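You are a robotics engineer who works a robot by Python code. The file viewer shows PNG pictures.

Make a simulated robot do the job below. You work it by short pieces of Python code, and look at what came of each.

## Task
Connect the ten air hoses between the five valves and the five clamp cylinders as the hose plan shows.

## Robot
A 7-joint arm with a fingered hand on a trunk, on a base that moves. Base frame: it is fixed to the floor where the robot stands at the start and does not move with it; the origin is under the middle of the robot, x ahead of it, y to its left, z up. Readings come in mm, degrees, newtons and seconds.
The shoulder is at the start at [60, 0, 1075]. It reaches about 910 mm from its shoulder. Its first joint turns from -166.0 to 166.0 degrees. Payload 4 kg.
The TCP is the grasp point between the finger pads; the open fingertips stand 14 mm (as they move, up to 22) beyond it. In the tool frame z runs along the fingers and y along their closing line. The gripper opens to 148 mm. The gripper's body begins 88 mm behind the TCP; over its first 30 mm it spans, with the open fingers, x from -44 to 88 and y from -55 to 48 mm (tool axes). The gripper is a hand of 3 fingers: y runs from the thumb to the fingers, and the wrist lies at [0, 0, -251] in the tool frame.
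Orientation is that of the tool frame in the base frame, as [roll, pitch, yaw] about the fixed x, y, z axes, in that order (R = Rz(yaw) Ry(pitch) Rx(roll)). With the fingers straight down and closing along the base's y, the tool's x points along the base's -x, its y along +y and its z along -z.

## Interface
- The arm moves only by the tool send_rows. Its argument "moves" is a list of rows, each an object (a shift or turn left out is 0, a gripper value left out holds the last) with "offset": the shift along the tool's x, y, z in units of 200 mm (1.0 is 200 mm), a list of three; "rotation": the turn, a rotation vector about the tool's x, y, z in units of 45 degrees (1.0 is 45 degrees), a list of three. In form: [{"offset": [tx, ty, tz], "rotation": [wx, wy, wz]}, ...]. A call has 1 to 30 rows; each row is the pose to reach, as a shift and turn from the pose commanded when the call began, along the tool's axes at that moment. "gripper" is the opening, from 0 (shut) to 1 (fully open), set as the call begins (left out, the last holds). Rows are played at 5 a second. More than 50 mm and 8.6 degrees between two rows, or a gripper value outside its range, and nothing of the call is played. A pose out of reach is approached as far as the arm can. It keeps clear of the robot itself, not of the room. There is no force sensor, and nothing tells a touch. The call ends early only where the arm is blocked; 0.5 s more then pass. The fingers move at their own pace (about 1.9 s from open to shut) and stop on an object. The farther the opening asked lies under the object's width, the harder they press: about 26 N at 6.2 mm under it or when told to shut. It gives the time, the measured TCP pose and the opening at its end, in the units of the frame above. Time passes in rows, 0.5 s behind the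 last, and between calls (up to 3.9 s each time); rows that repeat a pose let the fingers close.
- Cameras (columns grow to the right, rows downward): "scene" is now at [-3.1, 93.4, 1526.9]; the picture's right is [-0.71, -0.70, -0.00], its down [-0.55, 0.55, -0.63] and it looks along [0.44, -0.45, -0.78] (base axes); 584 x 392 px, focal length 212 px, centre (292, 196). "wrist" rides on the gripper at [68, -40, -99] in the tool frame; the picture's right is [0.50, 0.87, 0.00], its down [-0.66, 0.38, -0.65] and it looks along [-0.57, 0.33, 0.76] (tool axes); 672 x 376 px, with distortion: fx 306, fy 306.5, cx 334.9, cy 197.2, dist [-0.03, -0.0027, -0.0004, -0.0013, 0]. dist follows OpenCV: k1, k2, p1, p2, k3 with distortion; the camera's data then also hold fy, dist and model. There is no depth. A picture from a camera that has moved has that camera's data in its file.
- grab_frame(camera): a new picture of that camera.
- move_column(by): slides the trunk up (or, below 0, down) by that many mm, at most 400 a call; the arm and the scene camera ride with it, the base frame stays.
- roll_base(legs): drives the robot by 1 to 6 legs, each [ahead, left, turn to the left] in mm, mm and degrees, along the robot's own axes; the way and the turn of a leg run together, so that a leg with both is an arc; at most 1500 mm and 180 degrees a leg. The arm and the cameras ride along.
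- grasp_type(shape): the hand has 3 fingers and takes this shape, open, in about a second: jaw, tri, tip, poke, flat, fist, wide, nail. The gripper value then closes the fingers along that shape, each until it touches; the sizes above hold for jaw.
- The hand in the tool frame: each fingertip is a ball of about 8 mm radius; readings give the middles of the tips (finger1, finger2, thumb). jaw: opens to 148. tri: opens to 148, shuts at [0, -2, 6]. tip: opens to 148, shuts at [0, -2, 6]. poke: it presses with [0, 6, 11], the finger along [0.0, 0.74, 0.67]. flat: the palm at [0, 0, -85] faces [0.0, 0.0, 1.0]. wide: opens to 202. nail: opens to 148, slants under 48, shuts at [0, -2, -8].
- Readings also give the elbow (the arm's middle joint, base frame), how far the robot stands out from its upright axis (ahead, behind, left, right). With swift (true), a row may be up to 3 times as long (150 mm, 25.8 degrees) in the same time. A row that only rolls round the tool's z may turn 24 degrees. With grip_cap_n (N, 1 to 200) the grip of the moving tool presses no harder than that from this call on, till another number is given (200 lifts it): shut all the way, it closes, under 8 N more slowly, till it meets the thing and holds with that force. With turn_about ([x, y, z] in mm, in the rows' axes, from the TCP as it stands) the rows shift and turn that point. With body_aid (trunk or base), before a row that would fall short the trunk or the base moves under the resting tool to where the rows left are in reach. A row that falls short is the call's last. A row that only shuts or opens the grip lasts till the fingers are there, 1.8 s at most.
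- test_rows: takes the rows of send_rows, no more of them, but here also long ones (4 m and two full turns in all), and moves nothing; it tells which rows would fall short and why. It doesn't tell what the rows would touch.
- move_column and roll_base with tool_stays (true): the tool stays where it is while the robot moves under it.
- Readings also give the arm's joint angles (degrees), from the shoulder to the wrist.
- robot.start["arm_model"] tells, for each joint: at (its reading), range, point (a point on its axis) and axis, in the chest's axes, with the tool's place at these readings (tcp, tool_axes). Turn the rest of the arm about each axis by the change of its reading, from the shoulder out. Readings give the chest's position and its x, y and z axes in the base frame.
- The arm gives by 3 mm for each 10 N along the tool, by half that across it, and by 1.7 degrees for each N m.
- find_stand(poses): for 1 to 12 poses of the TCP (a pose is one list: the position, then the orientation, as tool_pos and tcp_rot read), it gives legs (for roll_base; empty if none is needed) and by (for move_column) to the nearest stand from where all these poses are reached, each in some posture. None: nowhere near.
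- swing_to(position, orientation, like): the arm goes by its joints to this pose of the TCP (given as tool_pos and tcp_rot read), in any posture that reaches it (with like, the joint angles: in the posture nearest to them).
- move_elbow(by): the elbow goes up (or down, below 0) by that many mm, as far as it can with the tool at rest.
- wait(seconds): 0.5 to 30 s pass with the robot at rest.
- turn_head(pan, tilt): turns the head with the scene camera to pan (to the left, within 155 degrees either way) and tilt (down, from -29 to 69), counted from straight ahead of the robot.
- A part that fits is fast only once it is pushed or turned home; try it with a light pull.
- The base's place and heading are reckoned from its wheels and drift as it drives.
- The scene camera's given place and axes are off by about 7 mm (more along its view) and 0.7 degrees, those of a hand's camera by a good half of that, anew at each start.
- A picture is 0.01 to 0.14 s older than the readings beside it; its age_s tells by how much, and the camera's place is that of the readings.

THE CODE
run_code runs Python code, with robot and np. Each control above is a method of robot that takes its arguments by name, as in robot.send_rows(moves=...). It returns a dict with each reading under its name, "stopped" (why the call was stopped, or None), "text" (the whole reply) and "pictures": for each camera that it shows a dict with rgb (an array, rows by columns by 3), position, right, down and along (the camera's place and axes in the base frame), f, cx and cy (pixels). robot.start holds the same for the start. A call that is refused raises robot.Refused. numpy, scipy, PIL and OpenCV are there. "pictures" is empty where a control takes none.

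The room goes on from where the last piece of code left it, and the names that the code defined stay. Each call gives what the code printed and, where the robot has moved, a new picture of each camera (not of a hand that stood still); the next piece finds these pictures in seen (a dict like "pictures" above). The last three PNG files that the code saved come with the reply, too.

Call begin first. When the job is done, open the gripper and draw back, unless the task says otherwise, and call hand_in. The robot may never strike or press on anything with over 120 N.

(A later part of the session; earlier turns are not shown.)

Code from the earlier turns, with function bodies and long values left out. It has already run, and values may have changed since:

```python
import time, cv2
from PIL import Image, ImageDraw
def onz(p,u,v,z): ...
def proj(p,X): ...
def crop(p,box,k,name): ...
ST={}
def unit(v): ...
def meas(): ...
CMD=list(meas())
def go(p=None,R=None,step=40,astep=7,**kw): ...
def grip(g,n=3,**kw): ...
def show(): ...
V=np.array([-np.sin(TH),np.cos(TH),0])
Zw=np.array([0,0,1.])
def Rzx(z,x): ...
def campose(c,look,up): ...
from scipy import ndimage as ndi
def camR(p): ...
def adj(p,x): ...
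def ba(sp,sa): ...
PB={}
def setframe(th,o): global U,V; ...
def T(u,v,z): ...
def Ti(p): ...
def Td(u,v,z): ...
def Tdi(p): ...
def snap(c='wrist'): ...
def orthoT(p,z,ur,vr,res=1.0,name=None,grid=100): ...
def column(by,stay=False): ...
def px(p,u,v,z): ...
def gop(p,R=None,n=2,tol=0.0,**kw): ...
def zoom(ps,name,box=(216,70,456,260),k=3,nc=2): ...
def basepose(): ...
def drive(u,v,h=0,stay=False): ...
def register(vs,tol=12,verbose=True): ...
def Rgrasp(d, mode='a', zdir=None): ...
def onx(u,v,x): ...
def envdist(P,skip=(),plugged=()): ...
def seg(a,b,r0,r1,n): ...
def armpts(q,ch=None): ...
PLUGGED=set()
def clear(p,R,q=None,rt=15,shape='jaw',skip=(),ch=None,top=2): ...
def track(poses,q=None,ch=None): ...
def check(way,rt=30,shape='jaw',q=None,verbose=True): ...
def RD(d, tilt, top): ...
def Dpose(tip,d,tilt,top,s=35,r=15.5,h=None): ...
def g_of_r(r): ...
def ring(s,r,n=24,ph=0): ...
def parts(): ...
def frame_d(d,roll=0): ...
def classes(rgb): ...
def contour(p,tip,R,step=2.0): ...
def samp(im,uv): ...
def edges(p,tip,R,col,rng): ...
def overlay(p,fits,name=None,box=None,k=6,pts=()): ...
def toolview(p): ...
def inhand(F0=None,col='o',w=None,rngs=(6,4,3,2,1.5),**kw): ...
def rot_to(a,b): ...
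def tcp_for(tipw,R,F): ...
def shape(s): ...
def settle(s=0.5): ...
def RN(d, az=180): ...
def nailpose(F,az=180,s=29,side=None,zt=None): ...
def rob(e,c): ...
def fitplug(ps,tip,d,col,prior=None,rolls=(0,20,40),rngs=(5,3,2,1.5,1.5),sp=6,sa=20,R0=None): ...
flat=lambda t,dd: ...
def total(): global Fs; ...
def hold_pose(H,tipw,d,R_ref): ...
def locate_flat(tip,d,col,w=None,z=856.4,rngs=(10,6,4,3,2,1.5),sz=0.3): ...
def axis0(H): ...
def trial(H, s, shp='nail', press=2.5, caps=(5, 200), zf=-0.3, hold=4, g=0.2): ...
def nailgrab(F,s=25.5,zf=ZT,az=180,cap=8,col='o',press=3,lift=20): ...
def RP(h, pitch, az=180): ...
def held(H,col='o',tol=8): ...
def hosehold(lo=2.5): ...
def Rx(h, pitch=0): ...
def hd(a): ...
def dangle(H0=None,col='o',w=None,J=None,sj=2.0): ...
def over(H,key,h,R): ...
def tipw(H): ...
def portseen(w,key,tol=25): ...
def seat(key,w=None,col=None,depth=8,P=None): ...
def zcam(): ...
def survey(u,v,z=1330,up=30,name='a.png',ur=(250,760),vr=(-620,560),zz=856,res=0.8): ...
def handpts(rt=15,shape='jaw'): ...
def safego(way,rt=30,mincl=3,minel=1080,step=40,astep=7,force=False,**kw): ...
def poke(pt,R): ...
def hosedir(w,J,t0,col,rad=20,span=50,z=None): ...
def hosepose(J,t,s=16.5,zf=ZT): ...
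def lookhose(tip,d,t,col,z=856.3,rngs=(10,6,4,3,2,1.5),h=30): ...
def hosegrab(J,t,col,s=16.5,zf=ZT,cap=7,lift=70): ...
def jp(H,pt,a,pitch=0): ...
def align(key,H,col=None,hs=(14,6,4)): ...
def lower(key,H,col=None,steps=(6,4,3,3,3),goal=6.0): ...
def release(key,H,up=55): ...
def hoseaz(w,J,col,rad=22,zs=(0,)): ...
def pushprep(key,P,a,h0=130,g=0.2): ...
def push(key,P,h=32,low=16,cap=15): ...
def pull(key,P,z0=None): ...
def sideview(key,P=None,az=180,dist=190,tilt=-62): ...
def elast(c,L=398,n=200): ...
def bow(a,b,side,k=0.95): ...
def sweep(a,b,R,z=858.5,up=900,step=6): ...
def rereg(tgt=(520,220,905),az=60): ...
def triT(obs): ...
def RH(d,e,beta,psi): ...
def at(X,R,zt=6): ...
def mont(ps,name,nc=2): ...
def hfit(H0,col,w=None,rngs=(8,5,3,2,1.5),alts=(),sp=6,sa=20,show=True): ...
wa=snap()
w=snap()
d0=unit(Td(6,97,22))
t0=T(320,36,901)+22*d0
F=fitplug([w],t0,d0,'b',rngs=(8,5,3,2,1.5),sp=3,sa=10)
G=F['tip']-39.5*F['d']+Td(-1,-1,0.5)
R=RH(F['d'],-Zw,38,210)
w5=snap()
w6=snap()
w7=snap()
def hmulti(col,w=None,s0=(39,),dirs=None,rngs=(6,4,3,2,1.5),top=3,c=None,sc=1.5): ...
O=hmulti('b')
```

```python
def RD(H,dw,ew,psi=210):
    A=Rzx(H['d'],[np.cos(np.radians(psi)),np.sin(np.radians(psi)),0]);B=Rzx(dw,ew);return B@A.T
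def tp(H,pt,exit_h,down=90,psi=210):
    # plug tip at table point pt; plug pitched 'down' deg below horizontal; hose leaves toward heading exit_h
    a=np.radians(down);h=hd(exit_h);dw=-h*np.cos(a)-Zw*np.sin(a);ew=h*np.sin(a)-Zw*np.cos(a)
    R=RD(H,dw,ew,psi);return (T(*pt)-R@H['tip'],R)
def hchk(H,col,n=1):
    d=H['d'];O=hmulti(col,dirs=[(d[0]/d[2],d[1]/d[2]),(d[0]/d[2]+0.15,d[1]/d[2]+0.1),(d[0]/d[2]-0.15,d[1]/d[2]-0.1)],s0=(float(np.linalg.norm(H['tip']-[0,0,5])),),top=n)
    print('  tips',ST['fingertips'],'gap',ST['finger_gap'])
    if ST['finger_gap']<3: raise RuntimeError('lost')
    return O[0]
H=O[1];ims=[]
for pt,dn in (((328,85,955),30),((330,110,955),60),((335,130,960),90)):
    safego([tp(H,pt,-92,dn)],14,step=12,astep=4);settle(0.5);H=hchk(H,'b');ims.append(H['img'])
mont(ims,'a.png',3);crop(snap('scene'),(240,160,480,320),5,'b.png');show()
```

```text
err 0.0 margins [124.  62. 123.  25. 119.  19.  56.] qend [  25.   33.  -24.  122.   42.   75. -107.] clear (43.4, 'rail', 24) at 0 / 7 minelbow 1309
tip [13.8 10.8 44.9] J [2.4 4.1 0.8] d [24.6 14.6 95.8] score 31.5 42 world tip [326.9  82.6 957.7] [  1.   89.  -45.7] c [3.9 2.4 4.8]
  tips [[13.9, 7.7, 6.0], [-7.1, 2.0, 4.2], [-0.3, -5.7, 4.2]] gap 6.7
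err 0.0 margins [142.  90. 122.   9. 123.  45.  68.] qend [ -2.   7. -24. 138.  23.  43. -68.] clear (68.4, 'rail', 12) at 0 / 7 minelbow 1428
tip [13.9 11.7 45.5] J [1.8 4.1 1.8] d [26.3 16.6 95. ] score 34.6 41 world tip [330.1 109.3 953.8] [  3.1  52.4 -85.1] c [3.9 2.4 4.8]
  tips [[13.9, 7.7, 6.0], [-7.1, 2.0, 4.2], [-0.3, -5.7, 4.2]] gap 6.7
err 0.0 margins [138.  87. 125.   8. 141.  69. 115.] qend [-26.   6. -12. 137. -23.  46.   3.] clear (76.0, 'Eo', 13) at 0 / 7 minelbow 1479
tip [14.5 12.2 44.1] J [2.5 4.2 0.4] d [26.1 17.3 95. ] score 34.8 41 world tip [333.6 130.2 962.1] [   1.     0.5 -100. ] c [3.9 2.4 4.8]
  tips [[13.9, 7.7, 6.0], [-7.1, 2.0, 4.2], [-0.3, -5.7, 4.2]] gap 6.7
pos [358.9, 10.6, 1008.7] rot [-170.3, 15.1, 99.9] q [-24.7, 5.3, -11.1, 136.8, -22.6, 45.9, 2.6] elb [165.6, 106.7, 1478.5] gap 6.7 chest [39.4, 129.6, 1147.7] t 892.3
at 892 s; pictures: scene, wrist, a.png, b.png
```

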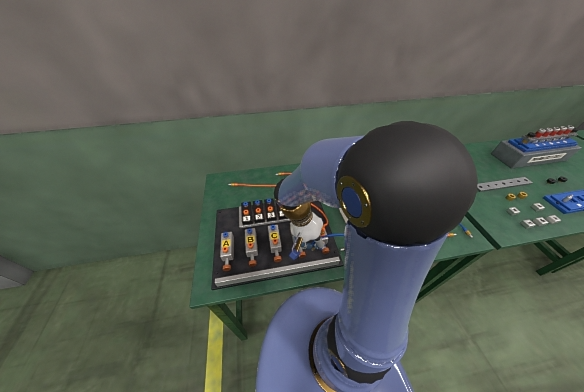

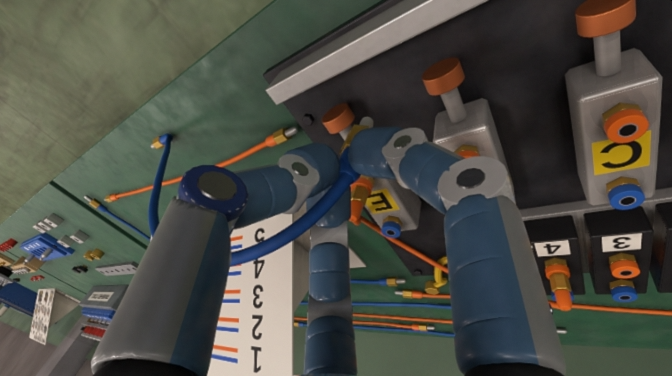

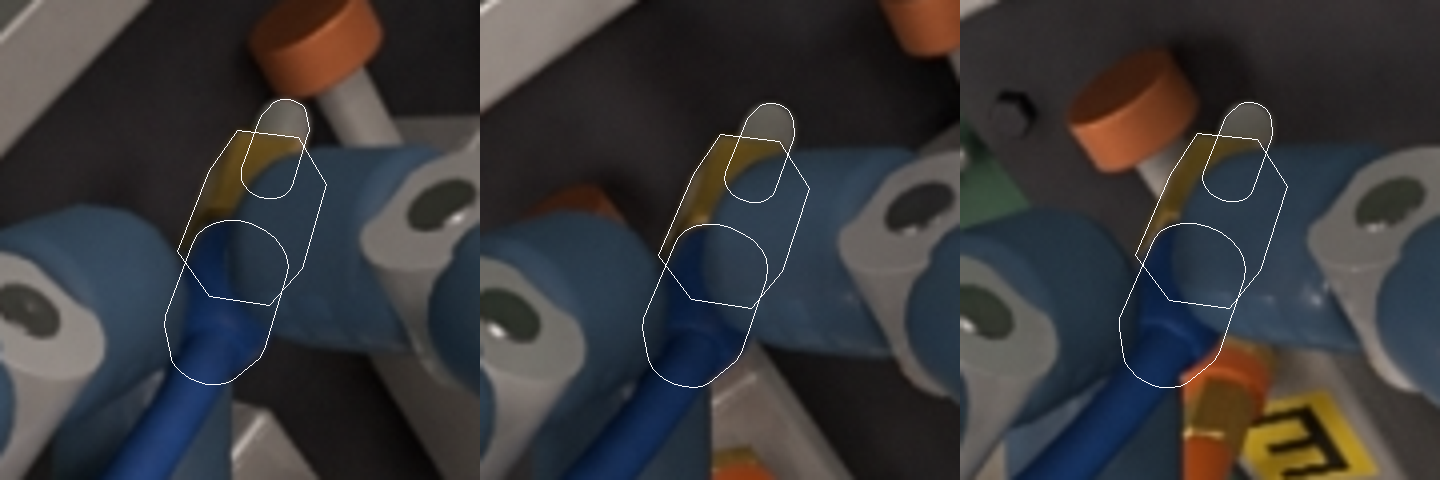

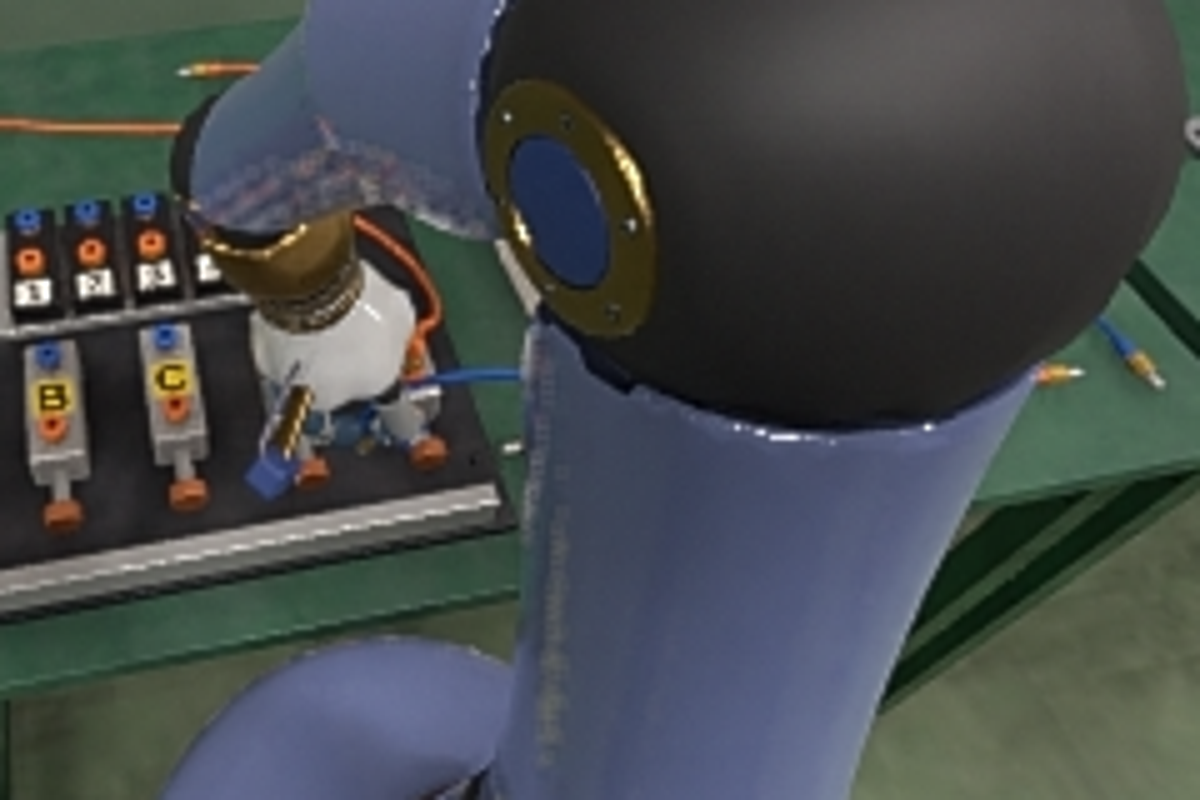

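```python
key='Eb';X=PB[key];eh=-115
for eh_ in (-90,-105,-120,-135):
    p,R=tp(H,(X[0],X[1],X[2]-14),eh_);print(eh_,clear(p,R,None,12,'jaw',skip=(key,),top=3))
safego([tp(H,(400,120,975),-100),tp(H,(X[0],X[1],975),eh),tp(H,(X[0],X[1],X[2]+25),eh)],14,step=12,astep=4);settle(1)
H=hchk(H,'b');P=portseen(H['w'],key,12);print(Tdi(P-tipw(H)[0]))
overlay(toolview(H['w']),[H],'a.png',k=6);show()
```

```text
-90 [(25.8, 'Eo', 27), (30.9, 'cylE', 0), (52.5, 'Db', 7)]
-105 [(22.8, 'Eo', 27), (30.9, 'cylE', 0), (53.7, 'Db', 6)]
-120 [(22.3, 'Eo', 27), (30.9, 'cylE', 0), (58.0, 'Db', 6)]
-135 [(23.6, 'Eo', 26), (30.9, 'cylE', 0), (61.6, 'valves', 5)]
err 0.0 margins [140.  87. 131.  15. 143.  54. 170.] qend [-12.  31. -16. 102. -10.  56.  -1.] clear (42.1, 'Eo', 24) at 8 / 9 minelbow 1417
tip [13.2 13.5 46.1] J [1.7 4.3 2.5] d [25.1 20.  94.7] score 26.8 36 world tip [482.6  61.2 938.5] [  3.2  -0.5 -99.9] c [4.6 2.7 4.9]
  tips [[13.9, 7.7, 6.0], [-7.1, 2.0, 4.2], [0.9, -5.2, 4.4]] gap 6.6
ports seen {'5o': [0.5, -1.5], 'Eb': [0.1, -2.0]}
[ -0.4   1.8 -23.9]
pos [473.5, -98.8, 987.7] rot [-169.9, 15.1, 76.9] q [-13.9, 31.5, -18.2, 102.6, -8.3, 55.4, -2.2] elb [296.5, 76.5, 1416.7] gap 6.6 chest [39.5, 129.5, 1147.7] t 897.3
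at 897 s; pictures: scene, wrist, a.png
```

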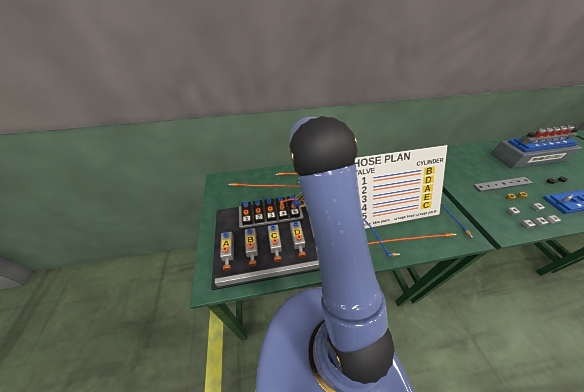

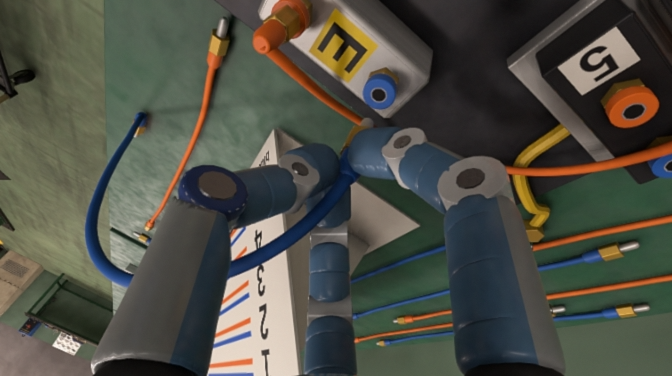

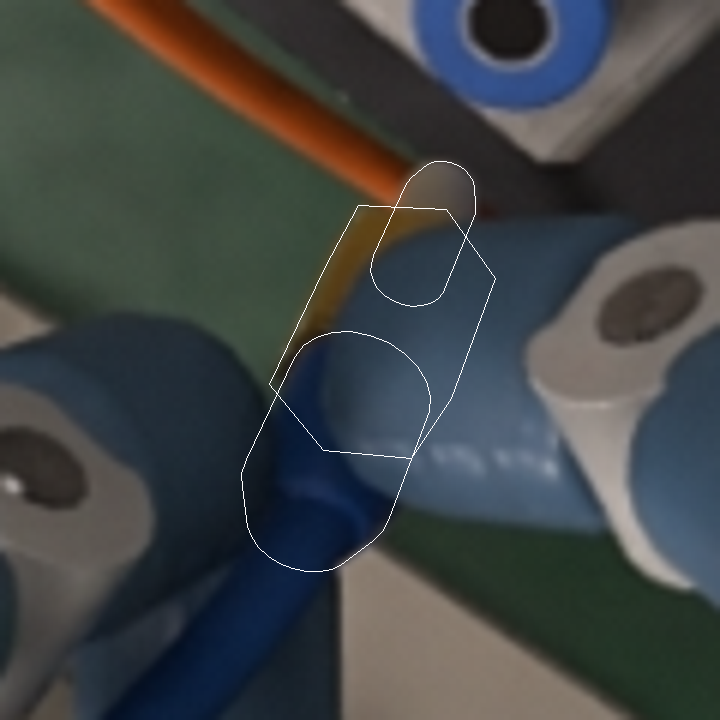

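```python
def tipat(Ht,w):
    return tipw(dict(w=w,tip=Ht['tip'],d=Ht['d']))
def pcrop(w,Ht,P,k=7,r=45):
    c=proj(w,tipat(Ht,w)[0])[0];box=(int(c[0]-r),int(c[1]-r),int(c[0]+r),int(c[1]+r))
    im=Image.fromarray(w['rgb']).crop(box);im=im.resize((2*r*k,2*r*k),Image.BICUBIC);dr=ImageDraw.Draw(im)
    for X,cl in ((P,(0,255,255)),(tipat(Ht,w)[0],(255,255,0))):
        x,y=(proj(w,X)[0]+.5-box[:2])*k;dr.line([(x-8,y),(x+8,y)],fill=cl);dr.line([(x,y-8),(x,y+8)],fill=cl)
    return np.array(im)
Ht=dict(tip=np.array([13.7,13.0,45.2]),d=unit([25.5,18.5,95]))
ims=[]
for h in (12,4):
    w=snap();t_,d_=tipat(Ht,w);e=P-t_
    go(CMD[0]+e+[0,0,h],step=4);settle(0.5);H=hchk(H,'b');w=H['w'];Pn=portseen(w,key,8);print('P-tip',Tdi(P-tipat(Ht,w)[0]),'Pn-P',Tdi(Pn-P));ims.append(pcrop(w,Ht,P))
mont(ims,'a.png')
```

```text
tip [11.8 13.9 47.6] J [2.3 4.9 3.5] d [20.8 19.6 95.8] score 25.0 30 world tip [483.3  60.9 923.6] [  3.1  -5.  -99.8] c [4.6 2.7 4.9]
  tips [[13.9, 7.7, 6.0], [-7.1, 2.0, 4.2], [0.9, -5.2, 4.4]] gap 6.6
ports seen {'5o': [0.2, -2.0], 'Eb': [0.3, -2.0]}
P-tip [ -0.4  -0.3 -10.9] Pn-P [ 0.1 -0.   0. ]
tip [10.7 12.9 47.7] J [3.2 4.9 3. ] d [16.4 17.3 97.1] score 21.1 26 world tip [481.3  59.7 917.9] [  1.   -9.7 -99.5] c [4.6 2.7 4.9]
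  tips [[13.9, 7.7, 6.0], [-7.1, 2.0, 4.2], [0.9, -5.2, 4.4]] gap 6.6
ports seen {'5o': [-0.5, -1.0]}
P-tip [ 0.7 -0.3 -4.9] Pn-P [-0.7  1.1  0. ]
at 900 s; pictures: scene, wrist, a.png
```

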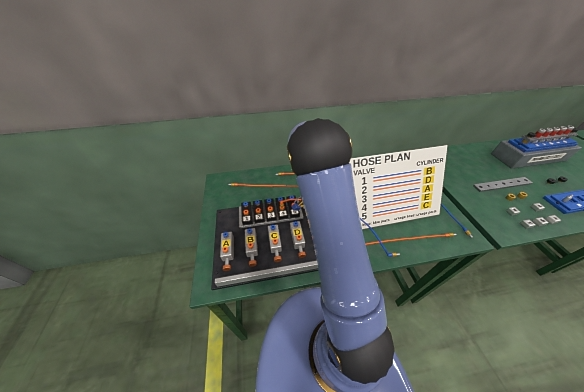

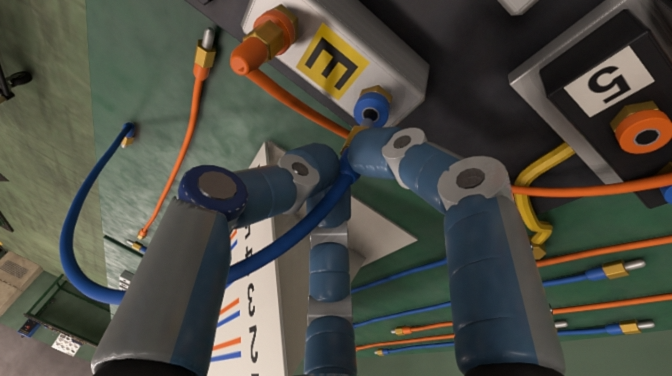

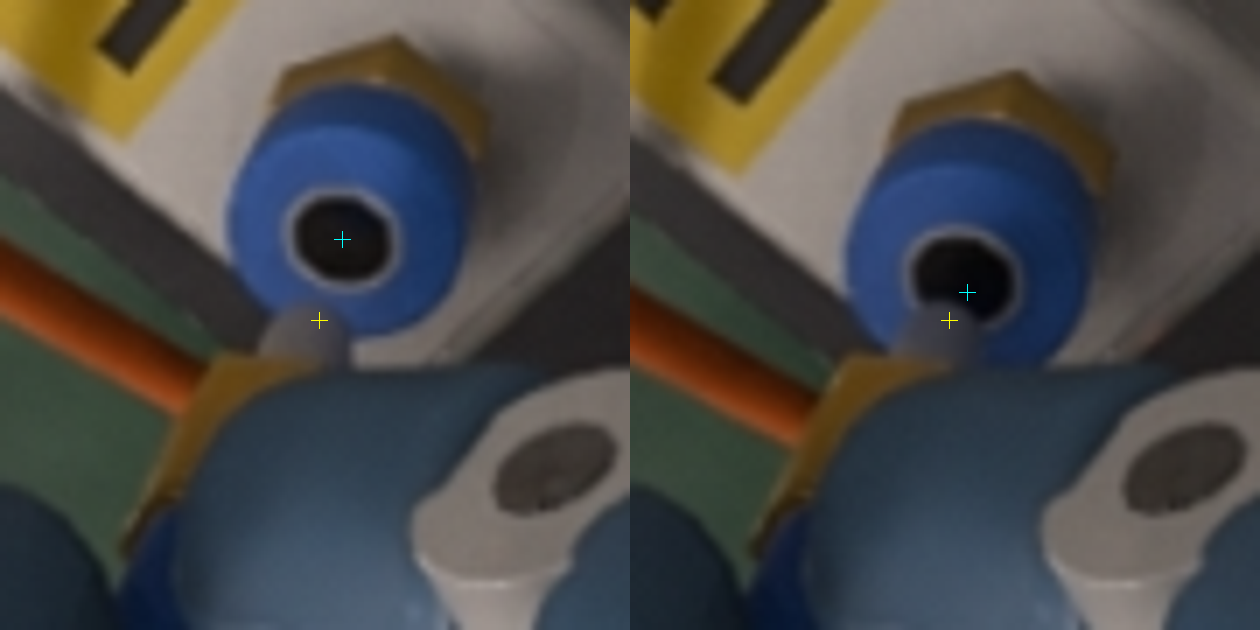

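```python
def holefit(w,P,Ht=None,rng=3.5):
    g=w['rgb'].astype(np.float32).max(2);A=np.radians(np.arange(0,360,10));e=np.stack([np.cos(A),np.sin(A),0*A],1)
    ok=np.ones(len(A),bool)
    if Ht is not None:
        t,d=tipat(Ht,w);ax=proj(w,np.array([t-s*d for s in np.arange(0,30,1.)]));rad=np.where(np.arange(30)<14,3.6,8.5)*306/np.linalg.norm(t-w['position'])
        q=proj(w,P+3.7*e);ok=(np.linalg.norm(q[:,None]-ax[None],axis=2)-rad[None]).min(1)>0.5
    if ok.sum()<12: print('hole hidden');return None
    best=None
    for st,rg in ((0.5,rng),(0.1,0.5)):
        c0=P if best is None else best[1]
        D=np.array([[a,b,0] for a in np.arange(-rg,rg+.01,st) for b in np.arange(-rg,rg+.01,st)])+c0
        f=lambda r:samp(g,proj(w,(D[:,None]+r*e[None,ok]).reshape(-1,3)).reshape(len(D),-1,2))
        s=(np.minimum(f(4.2),f(5.2))-f(2.9)).clip(-40,90).mean(1);i=s.argmax();best=(s[i],D[i])
    print('hole',Tdi(best[1]-P),'contrast %.0f n %d'%(best[0],ok.sum()));return best[1] if best[0]>35 else None
Ht=dict(tip=np.array([12.9,13.2,46.2]),d=unit([23,18.5,95.5]))
w=snap();Pw=holefit(w,P,Ht);e=Pw-tipat(Ht,w)[0];print(Tdi(e));ims=[pcrop(w,Ht,Pw,5)]
go(CMD[0]+[e[0],e[1],0],step=2);settle()
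for dz in (2,2,2):
    go(CMD[0]-[0,0,dz],step=2);w=snap();Pw=holefit(w,P,Ht);print('P-tip',Tdi((P if Pw is None else Pw)-tipat(Ht,w)[0]),'lag',Tdi(meas()[0]-CMD[0]));ims.append(pcrop(w,Ht,P if Pw is None else Pw,5))
mont(ims,'a.png',4)
```

```text
hole [-0.9  0.7  0. ] contrast 71 n 22
[-0.3  1.5 -4.1]
hole [0.5 0.8 0. ] contrast 85 n 12
P-tip [-0.3 -1.2 -2.6] lag [ 0.6 -1.6  0.4]
hole hidden
P-tip [ 1.3 -2.4  0.2] lag [ 0.  -1.8  1.3]
hole hidden
P-tip [ 1.3 -1.8  1.2] lag [ 0.6 -1.5  0.2]
at 903 s; pictures: scene, wrist, a.png
```

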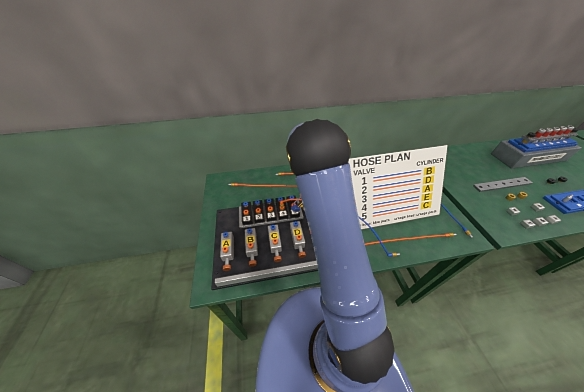

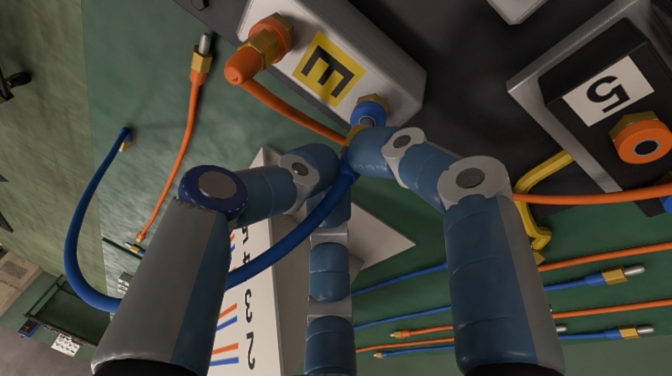

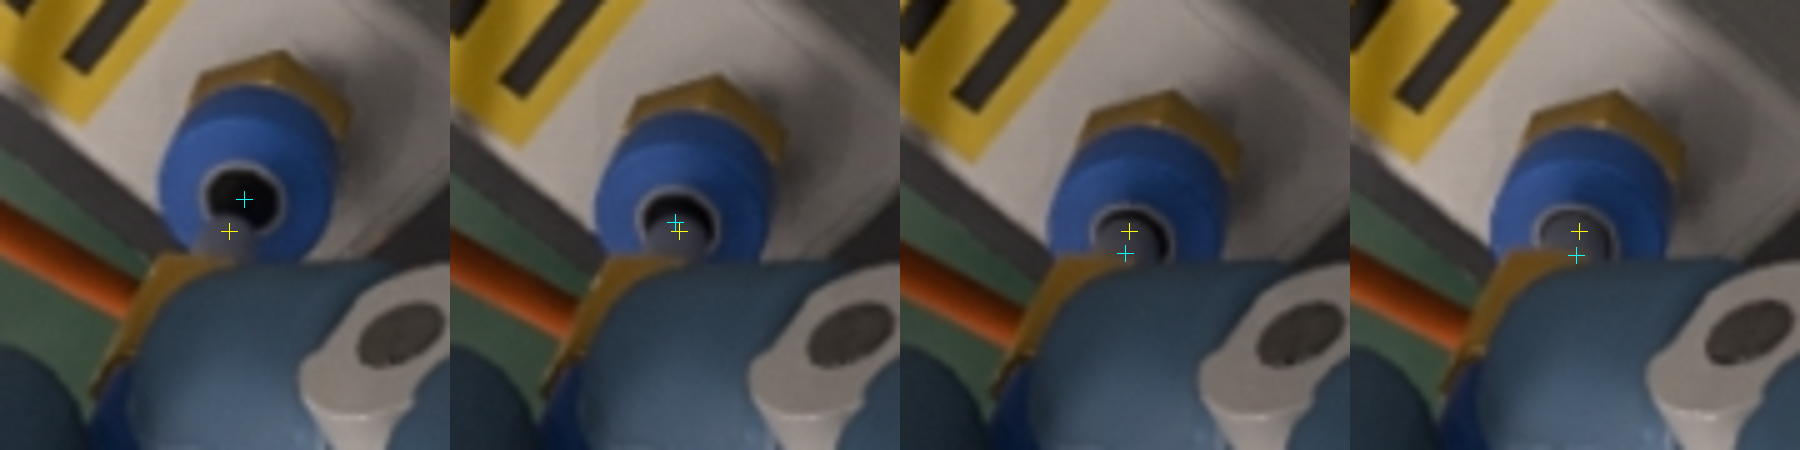

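```python
def depth(Ht,P):
    p,R=meas();return P[2]-(p+R@Ht['tip'])[2]
def cdepth(Ht,P): return P[2]-(CMD[0]+CMD[1]@Ht['tip'])[2]
ims=[]
for dz in (2.5,2.5,2.5):
    go(CMD[0]-[0,0,dz],step=2);w=snap();print('cmd %.1f meas %.1f'%(cdepth(Ht,P),depth(Ht,P)),'lag',Tdi(meas()[0]-CMD[0]),ST['fingertips']);ims.append(pcrop(w,Ht,P,5))
mont(ims,'a.png',3)
```

```text
cmd 4.9 meas 2.3 lag [-0.2 -0.9  2.6] [[15.6, 6.8, 4.2], [-7.1, 2.0, 4.2], [0.9, -5.2, 4.4]]
cmd 7.4 meas 5.8 lag [ 1.5 -0.7  1.6] [[15.6, 6.8, 4.2], [-7.1, 2.0, 4.2], [0.9, -5.2, 4.4]]
cmd 9.9 meas 6.7 lag [-0.9 -0.9  3.2] [[15.6, 6.8, 4.2], [-7.1, 2.0, 4.2], [0.9, -5.2, 4.4]]
at 905 s; pictures: scene, wrist, a.png
```

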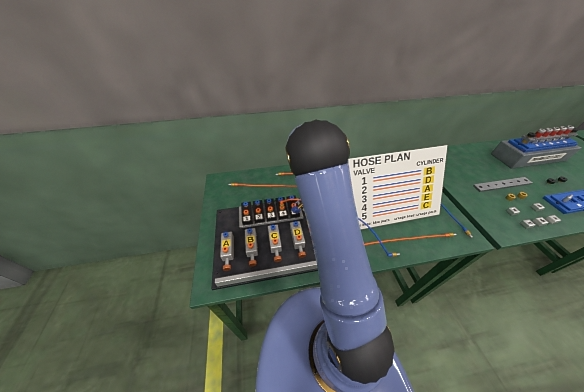

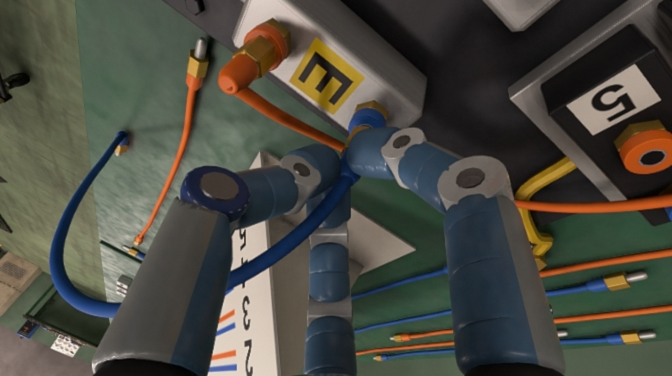

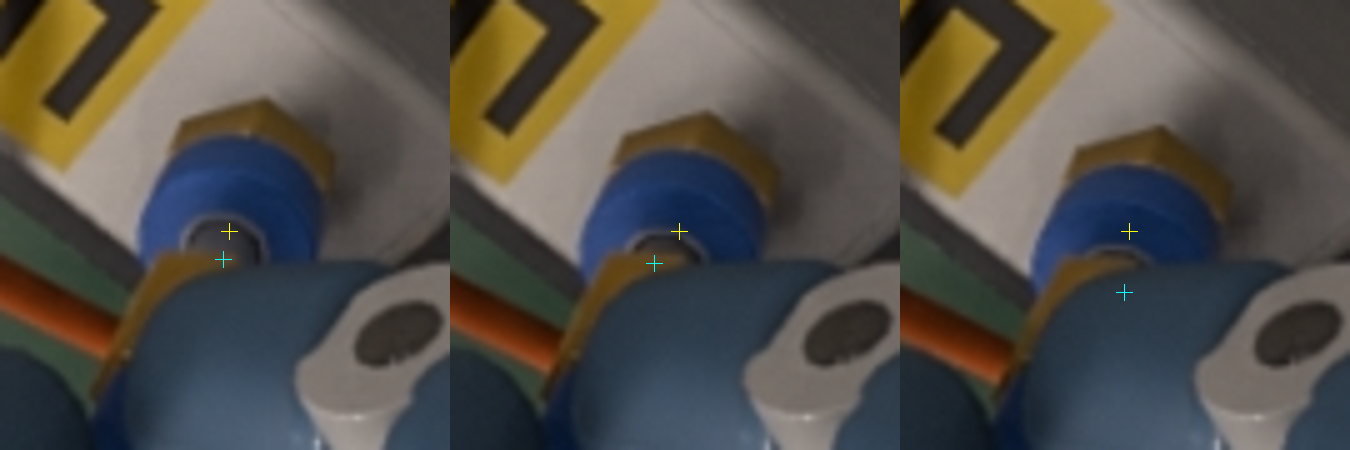

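```python
print(grip(0,n=3,grip_cap_n=16));ims=[]
for dz in (3,3,3,3):
    go(CMD[0]-[0,0,dz],step=2);w=snap();print('cmd %.1f meas %.1f'%(cdepth(Ht,P),depth(Ht,P)),'lag',Tdi(meas()[0]-CMD[0]),ST['fingertips']);ims.append(pcrop(w,Ht,P,4,55))
mont(ims,'a.png',4)
```

```text
(6.5, [[13.7, 8.1, 4.3], [-6.4, 1.5, 4.2], [-0.5, -4.1, 3.3]])
cmd 12.9 meas 9.2 lag [-0.4  0.4  3.7] [[13.7, 8.1, 4.3], [-7.8, 1.2, 4.2], [-0.5, -4.1, 3.3]]
cmd 15.9 meas 10.2 lag [ 0.  -0.   5.7] [[13.7, 8.1, 4.3], [-6.6, -0.3, 3.7], [-0.5, -4.1, 3.3]]
cmd 18.9 meas 14.0 lag [-0.6 -0.7  4.9] [[13.3, 7.9, 5.5], [-6.6, -0.3, 3.7], [-0.5, -4.1, 3.3]]
cmd 21.9 meas 14.5 lag [-0.6 -0.5  7.4] [[13.2, 7.6, 4.0], [-6.6, -0.3, 3.7], [-0.5, -4.1, 3.3]]
at 909 s; pictures: scene, wrist, a.png
```

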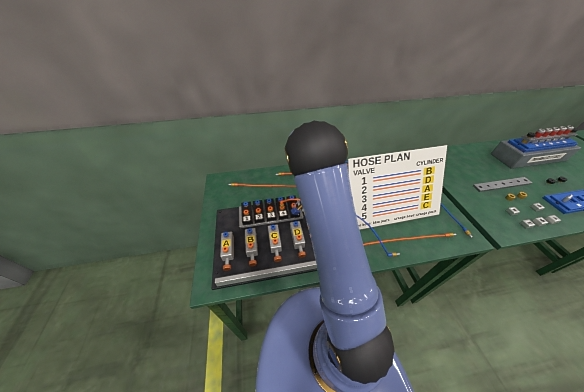

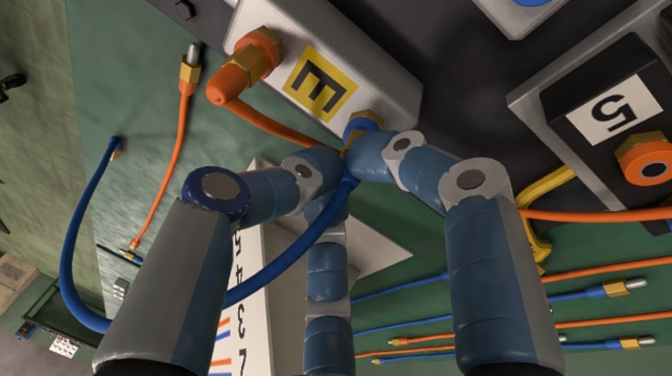

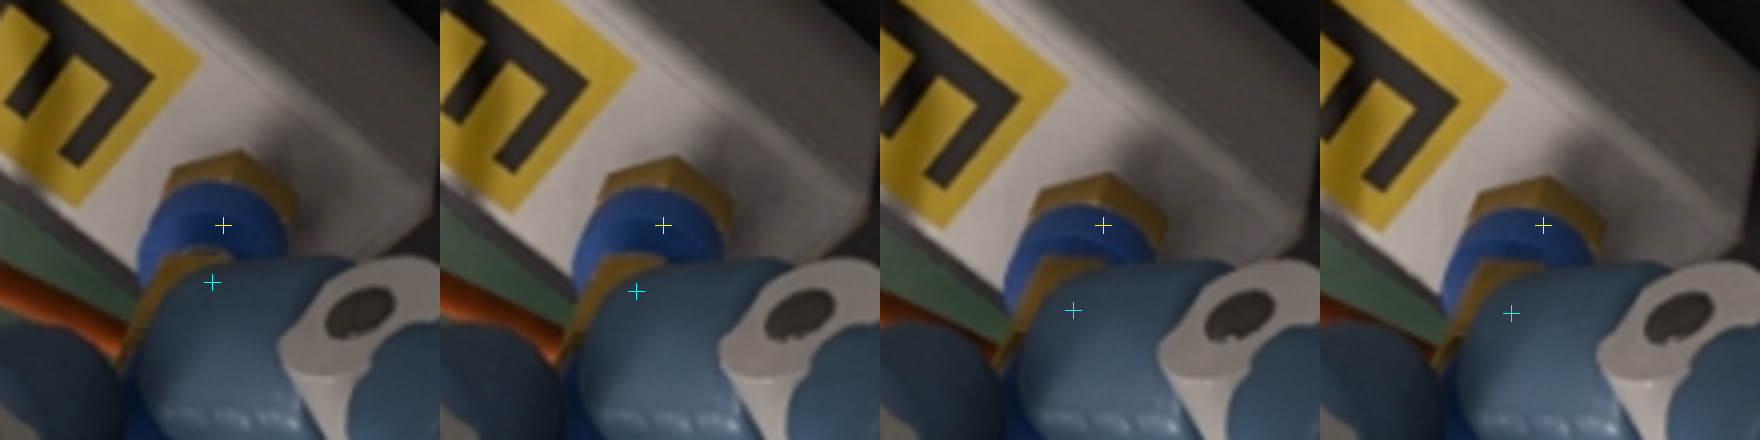

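```python
def finish(key,Ht,P,d0=None,up=120):
    d0=depth(Ht,P)-0.7 if d0 is None else d0
    for dd in (d0,d0-4,d0):
        go(CMD[0]-[0,0,dd-cdepth(Ht,P)],step=2);print('pull cmd %.1f meas %.1f'%(cdepth(Ht,P),depth(Ht,P)),'gap',ST['finger_gap'])
    grip(0.25,n=4);go(CMD[0]+[0,0,25],step=8);settle();w=snap();S=seat(key,w,P=P,depth=0)
    go(CMD[0]+[0,0,up-25],step=15);settle();return S
S=finish('Eb',Ht,P);crop(S['w'],(260,20,460,220),5,'a.png');PLUGGED.add('Eb');crop(snap('scene'),(240,160,480,320),5,'b.png')
```

```text
pull cmd 13.8 meas 13.5 gap 6.1
pull cmd 9.8 meas 12.0 gap 5.9
pull cmd 13.8 meas 11.3 gap 6.0
Eb depth 16.2 lean [-2.1  4.3] score 34.2 38
at 917 s; pictures: scene, wrist, a.png, b.png
```

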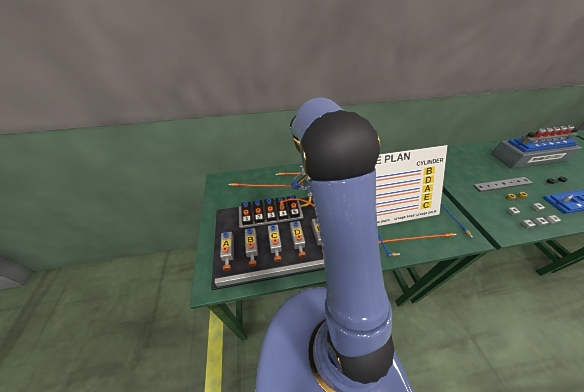

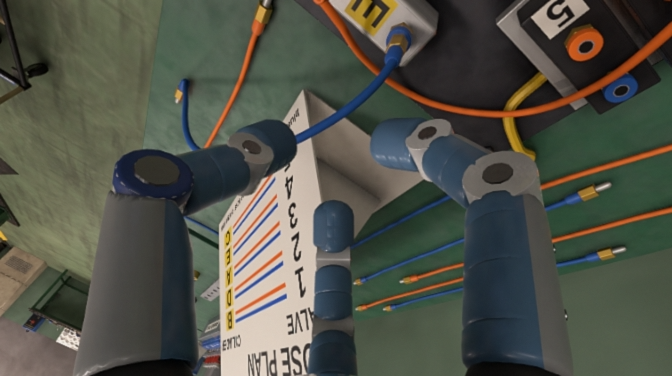

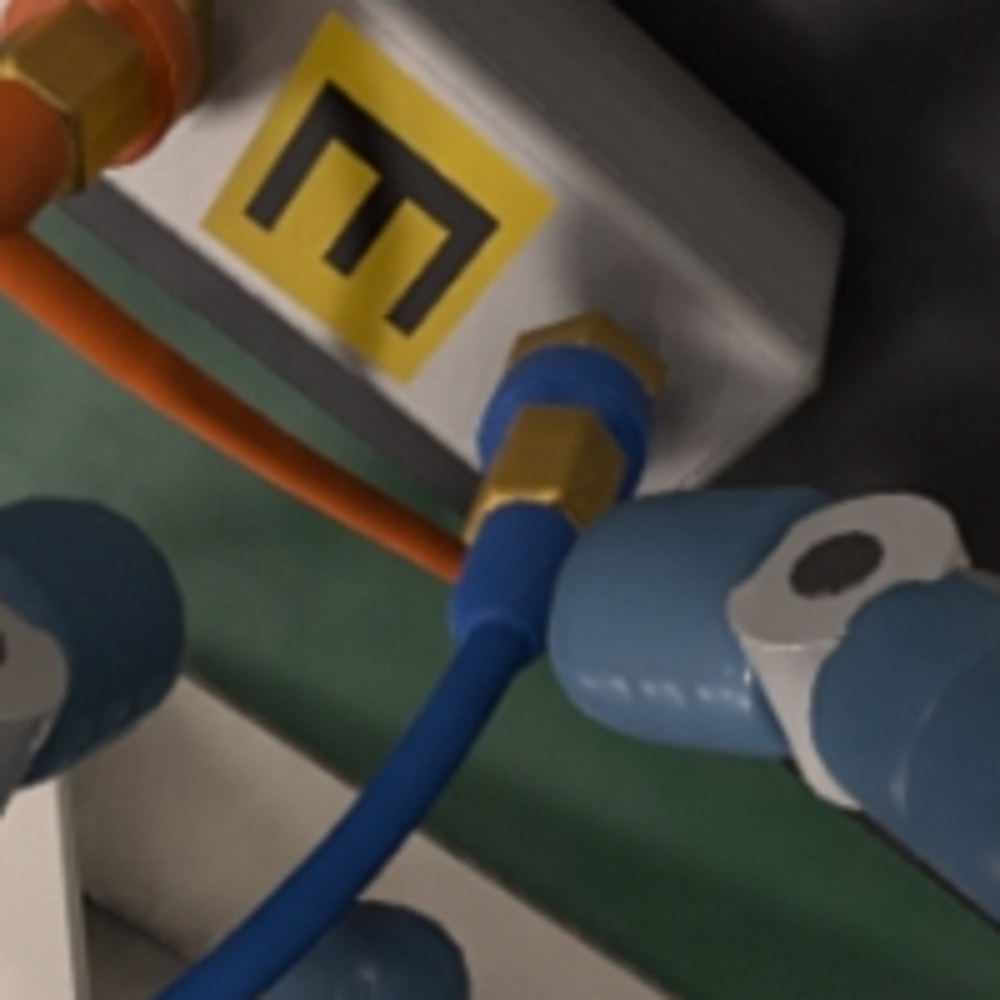

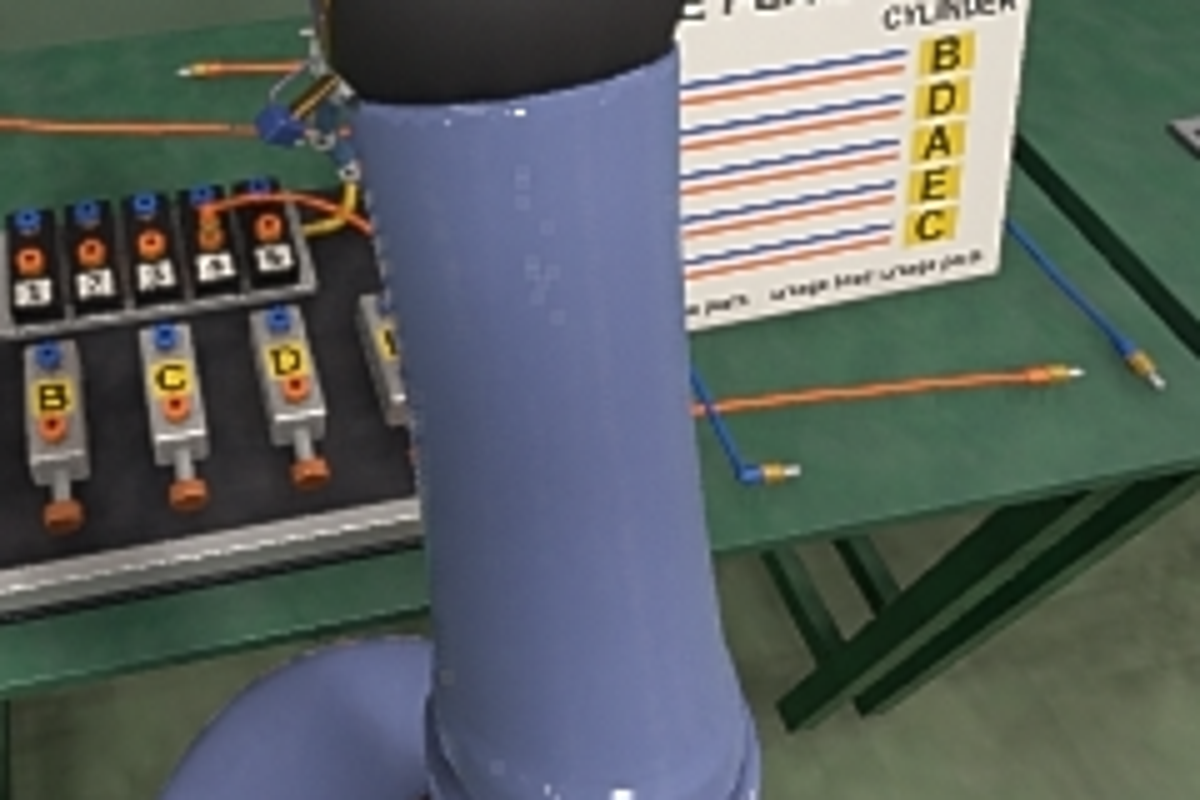

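```python
s=snap('scene');print(Ti(onz(s,240+745/5,160+473/5,856)),Ti(onz(s,240+800/5,160+469/5,856)))
safego([(T(440,60,1130),Rx(hd(90)))],30);grip(1.0,n=3)
p,R=campose(T(330,-190,1230),-Zw,hd(30));safego([(p,R)],82);settle();wa=snap()
orthoT(wa,856,(250,520),(-330,120),0.5,'a.png',50)
```

```text
[ 319.8 -162.1  856.2] [ 315.6 -205.1  856.2]
err 0.0 margins [151.  93. 128.  41. 157.  48. 159.] qend [ -7.   9. -19. 106.   3.  66. -13.] clear (107.3, 'sign', 19) at 0 / 4 minelbow 1454
err 0.0 margins [127.  92. 106.  36. 109.  36. 155.] qend [ 37.  23. -41. 108.  55.  79. -12.] clear (104.4, 'sign', 12) at 0 / 20 minelbow 1447
at 924 s; pictures: scene, wrist, a.png
```

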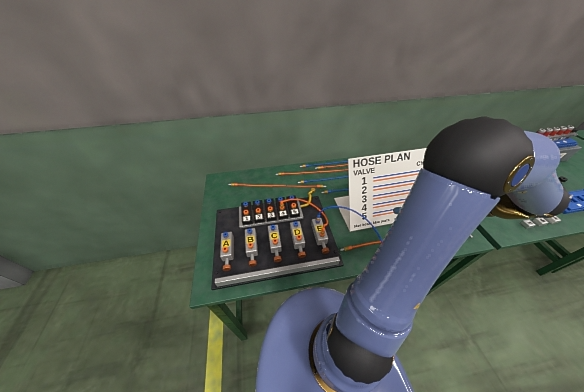

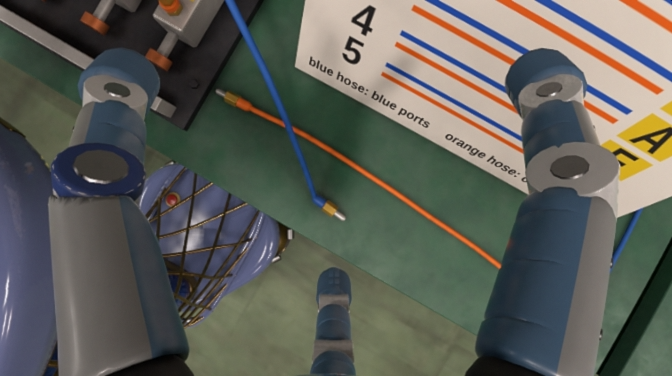

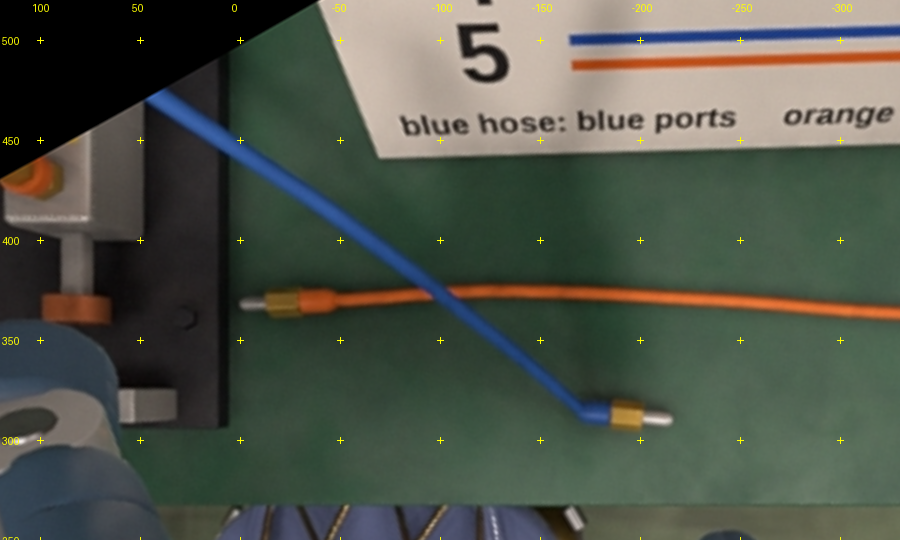

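```python
def hose3(ws,J,t0,col,rs=(8,12,16,20,24),span=35):
    DT=[]
    for w in ws:
        m=cv2.resize(classes(w['rgb'])[col].astype(np.uint8),None,fx=1,fy=1);DT.append(ndi.gaussian_filter(m.astype(np.float32),1.5))
    B=frame_d(unit(t0),0);a=np.tan(np.radians(np.arange(-span,span+.1,1.0)));X,Y=np.meshgrid(a,a)
    D=B[:,2]+X.reshape(-1,1)*B[:,0]+Y.reshape(-1,1)*B[:,1];D/=np.linalg.norm(D,axis=1)[:,None]
    pts=J-D[:,None]*np.array(rs)[None,:,None];sc=0
    for w,m in zip(ws,DT): sc=sc+samp(m,proj(w,pts.reshape(-1,3)).reshape(len(D),-1,2)).mean(1)
    k=sc>sc.max()-0.03;t=unit(D[k].mean(0));print('t',Tdi(t*100),'score %.2f'%(sc.max()/len(ws)),'spread',np.degrees(np.arccos((D[k]@t).clip(-1,1)).max()).round(0));return t
Jt=T(314,-170,856.3);t0=unit(hd(-128)*np.cos(np.radians(55))-Zw*np.sin(np.radians(55)))
for psi in (210,90):
    R=RH(t0,-Zw,20,psi);print(psi);check([at(Jt-16*t0+[0,0,160],R),at(Jt-16*t0-45*R[:,2],R),at(Jt-16*t0,R)],26)
```

```text
210
err 0.0 margins [130.  71.  79.  22. 108.  40.  43.] qend [  1.  47. -45. 120.  35.  28. 120.] clear (8.0, 'table', 12) at 28 / 29 minelbow 1361
90
err 0.0 margins [127.  79. 105.  27. 110.  31.  85.] qend [ 19.  39. -22. 120.  -3.  24. -86.] clear (8.0, 'table', 0) at 36 / 37 minelbow 1391
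at 924 s; pictures: none, as the robot has not moved
```

```python
R=RH(t0,-Zw,20,90);G=Jt-16*t0
ex=hd(-128)
safego([at(G+[0,0,170]+40*ex,R)],82);grip(0.3,n=3);settle();wb=snap()
safego([at(G+[0,0,50]+25*ex,R)],30,step=20);settle();wc=snap()
F=fitplug([wa,wb,wc],T(310.5,-216,856.3),-V,'b',rngs=(8,5,3,2,1.5));J=F['tip']-46*F['d'];print(Ti(F['tip']),Tdi(F['d']*100),F['score'],F['n'],'J',Ti(J))
t=hose3([wa,wb,wc],J,t0,'b')
mont([overlay(w_,[F],k=4,pts=[J,J-24*t]) for w_ in (wa,wb,wc)],'a.png',3)
```

```text
err 0.0 margins [127.  87. 105.  32. 110.  30.  79.] qend [ 18.  17. -29. 115.  -9.  49. -93.] clear (137.4, 'sign', 12) at 29 / 30 minelbow 1424
err 0.0 margins [143.  87. 119.  27. 155.  70.  80.] qend [ 21.  31. -25. 120.  -5.  30. -90.] clear (57.5, 'table', 0) at 4 / 5 minelbow 1420
[ 310.8 -214.7  857. ] [-10.4 -99.3   6. ] 92.9 128 J [ 315.5 -169.1  854.2]
t [-30.1 -21.8 -92.8] score 0.55 spread 5.0
at 934 s; pictures: scene, wrist, a.png
```

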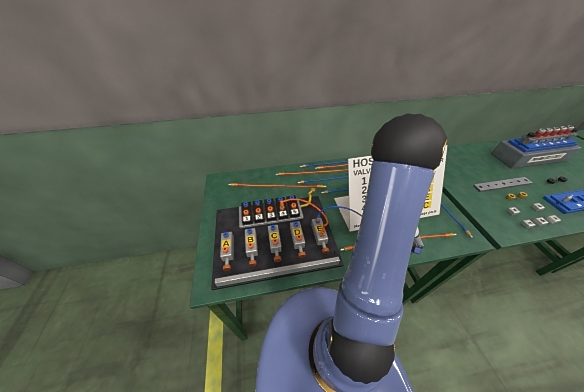

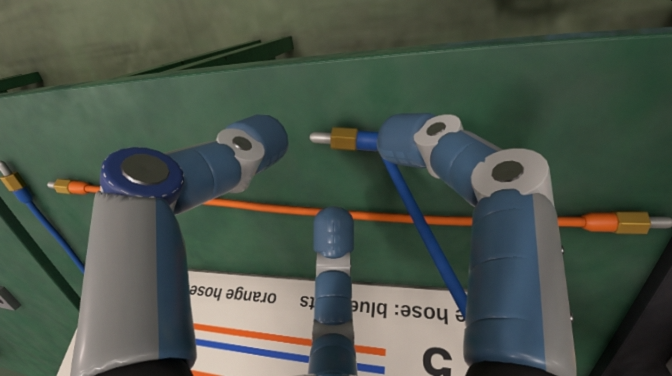

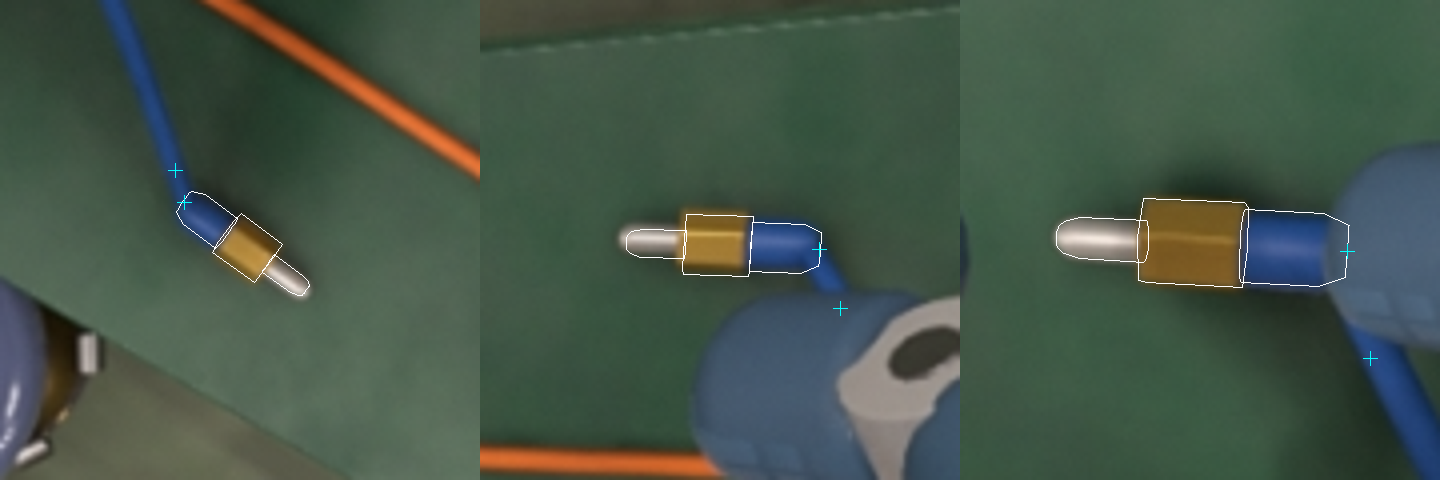

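```python
Jp=F['tip']-43.5*F['d'];Jp[2]=855.5
t=hose3([wa,wb,wc],Jp,t0,'b',rs=(10,20,30,40,50,60,70));t2=hose3([wa,wc],Jp,t0,'b',rs=(25,30,35,40,45,50))
mont([overlay(w_,[F],k=4,box=tuple((np.tile(proj(w_,Jp-30*t)[0],2)+[-60,-60,60,60]).astype(int)),pts=[Jp-r*t for r in (0,20,40,60)]) for w_ in (wa,wb,wc)],'a.png',3)
```

```text
t [-41.8 -42.9 -80.1] score 0.60 spread 2.0
t [-40.8 -41.9 -81.1] score 0.91 spread 3.0
at 934 s; pictures: a.png
```

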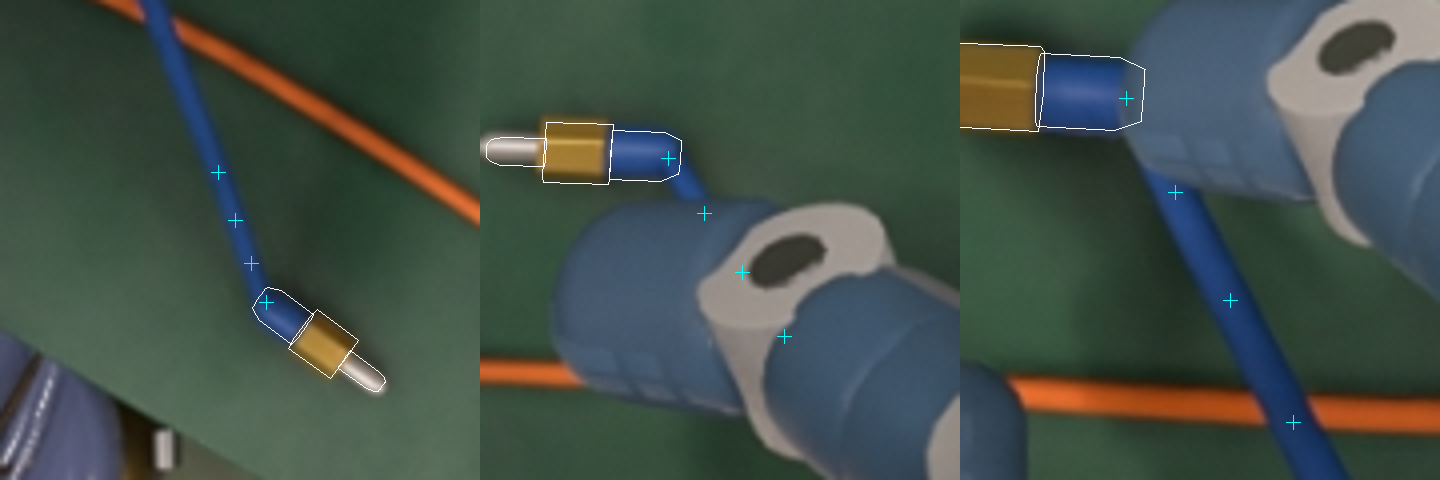

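```python
t=unit(t+t2);G=Jp-18*t;R=RH(t,-Zw,20,90);ex=unit(t*[1,1,0])
safego([at(G+[0,0,18]+12*ex,R),at(G,R)],26,step=6,gripper=0.22);settle();w5=snap()
print(grip(0,n=6,grip_cap_n=12));w6=snap()
go(CMD[0]+[0,0,25],step=5);w7=snap();print(ST['fingertips'])
go(CMD[0]+[0,0,35]-10*ex,step=6);settle(1);w8=snap();print(ST['finger_gap'],ST['fingertips'])
zoom([w5,w6,w7,w8],'a.png',(240,40,440,280),2.2,4)
```

```text
err 0.0 margins [145.  78. 121.  28. 161.  86.  85.] qend [ 16.  40. -25. 118.  -0.  27. -82.] clear (8.6, 'table', 0) at 2 / 3 minelbow 1384
(0.1, [[7.7, 3.4, 6.6], [-7.6, 2.7, 7.3], [0.1, -7.0, 7.2]])
[[7.7, 3.4, 6.6], [-7.6, 2.7, 7.3], [0.1, -7.0, 7.2]]
0.1 [[7.7, 3.4, 6.6], [-7.6, 2.7, 7.3], [0.1, -7.0, 7.2]]
at 944 s; pictures: scene, wrist, a.png
```

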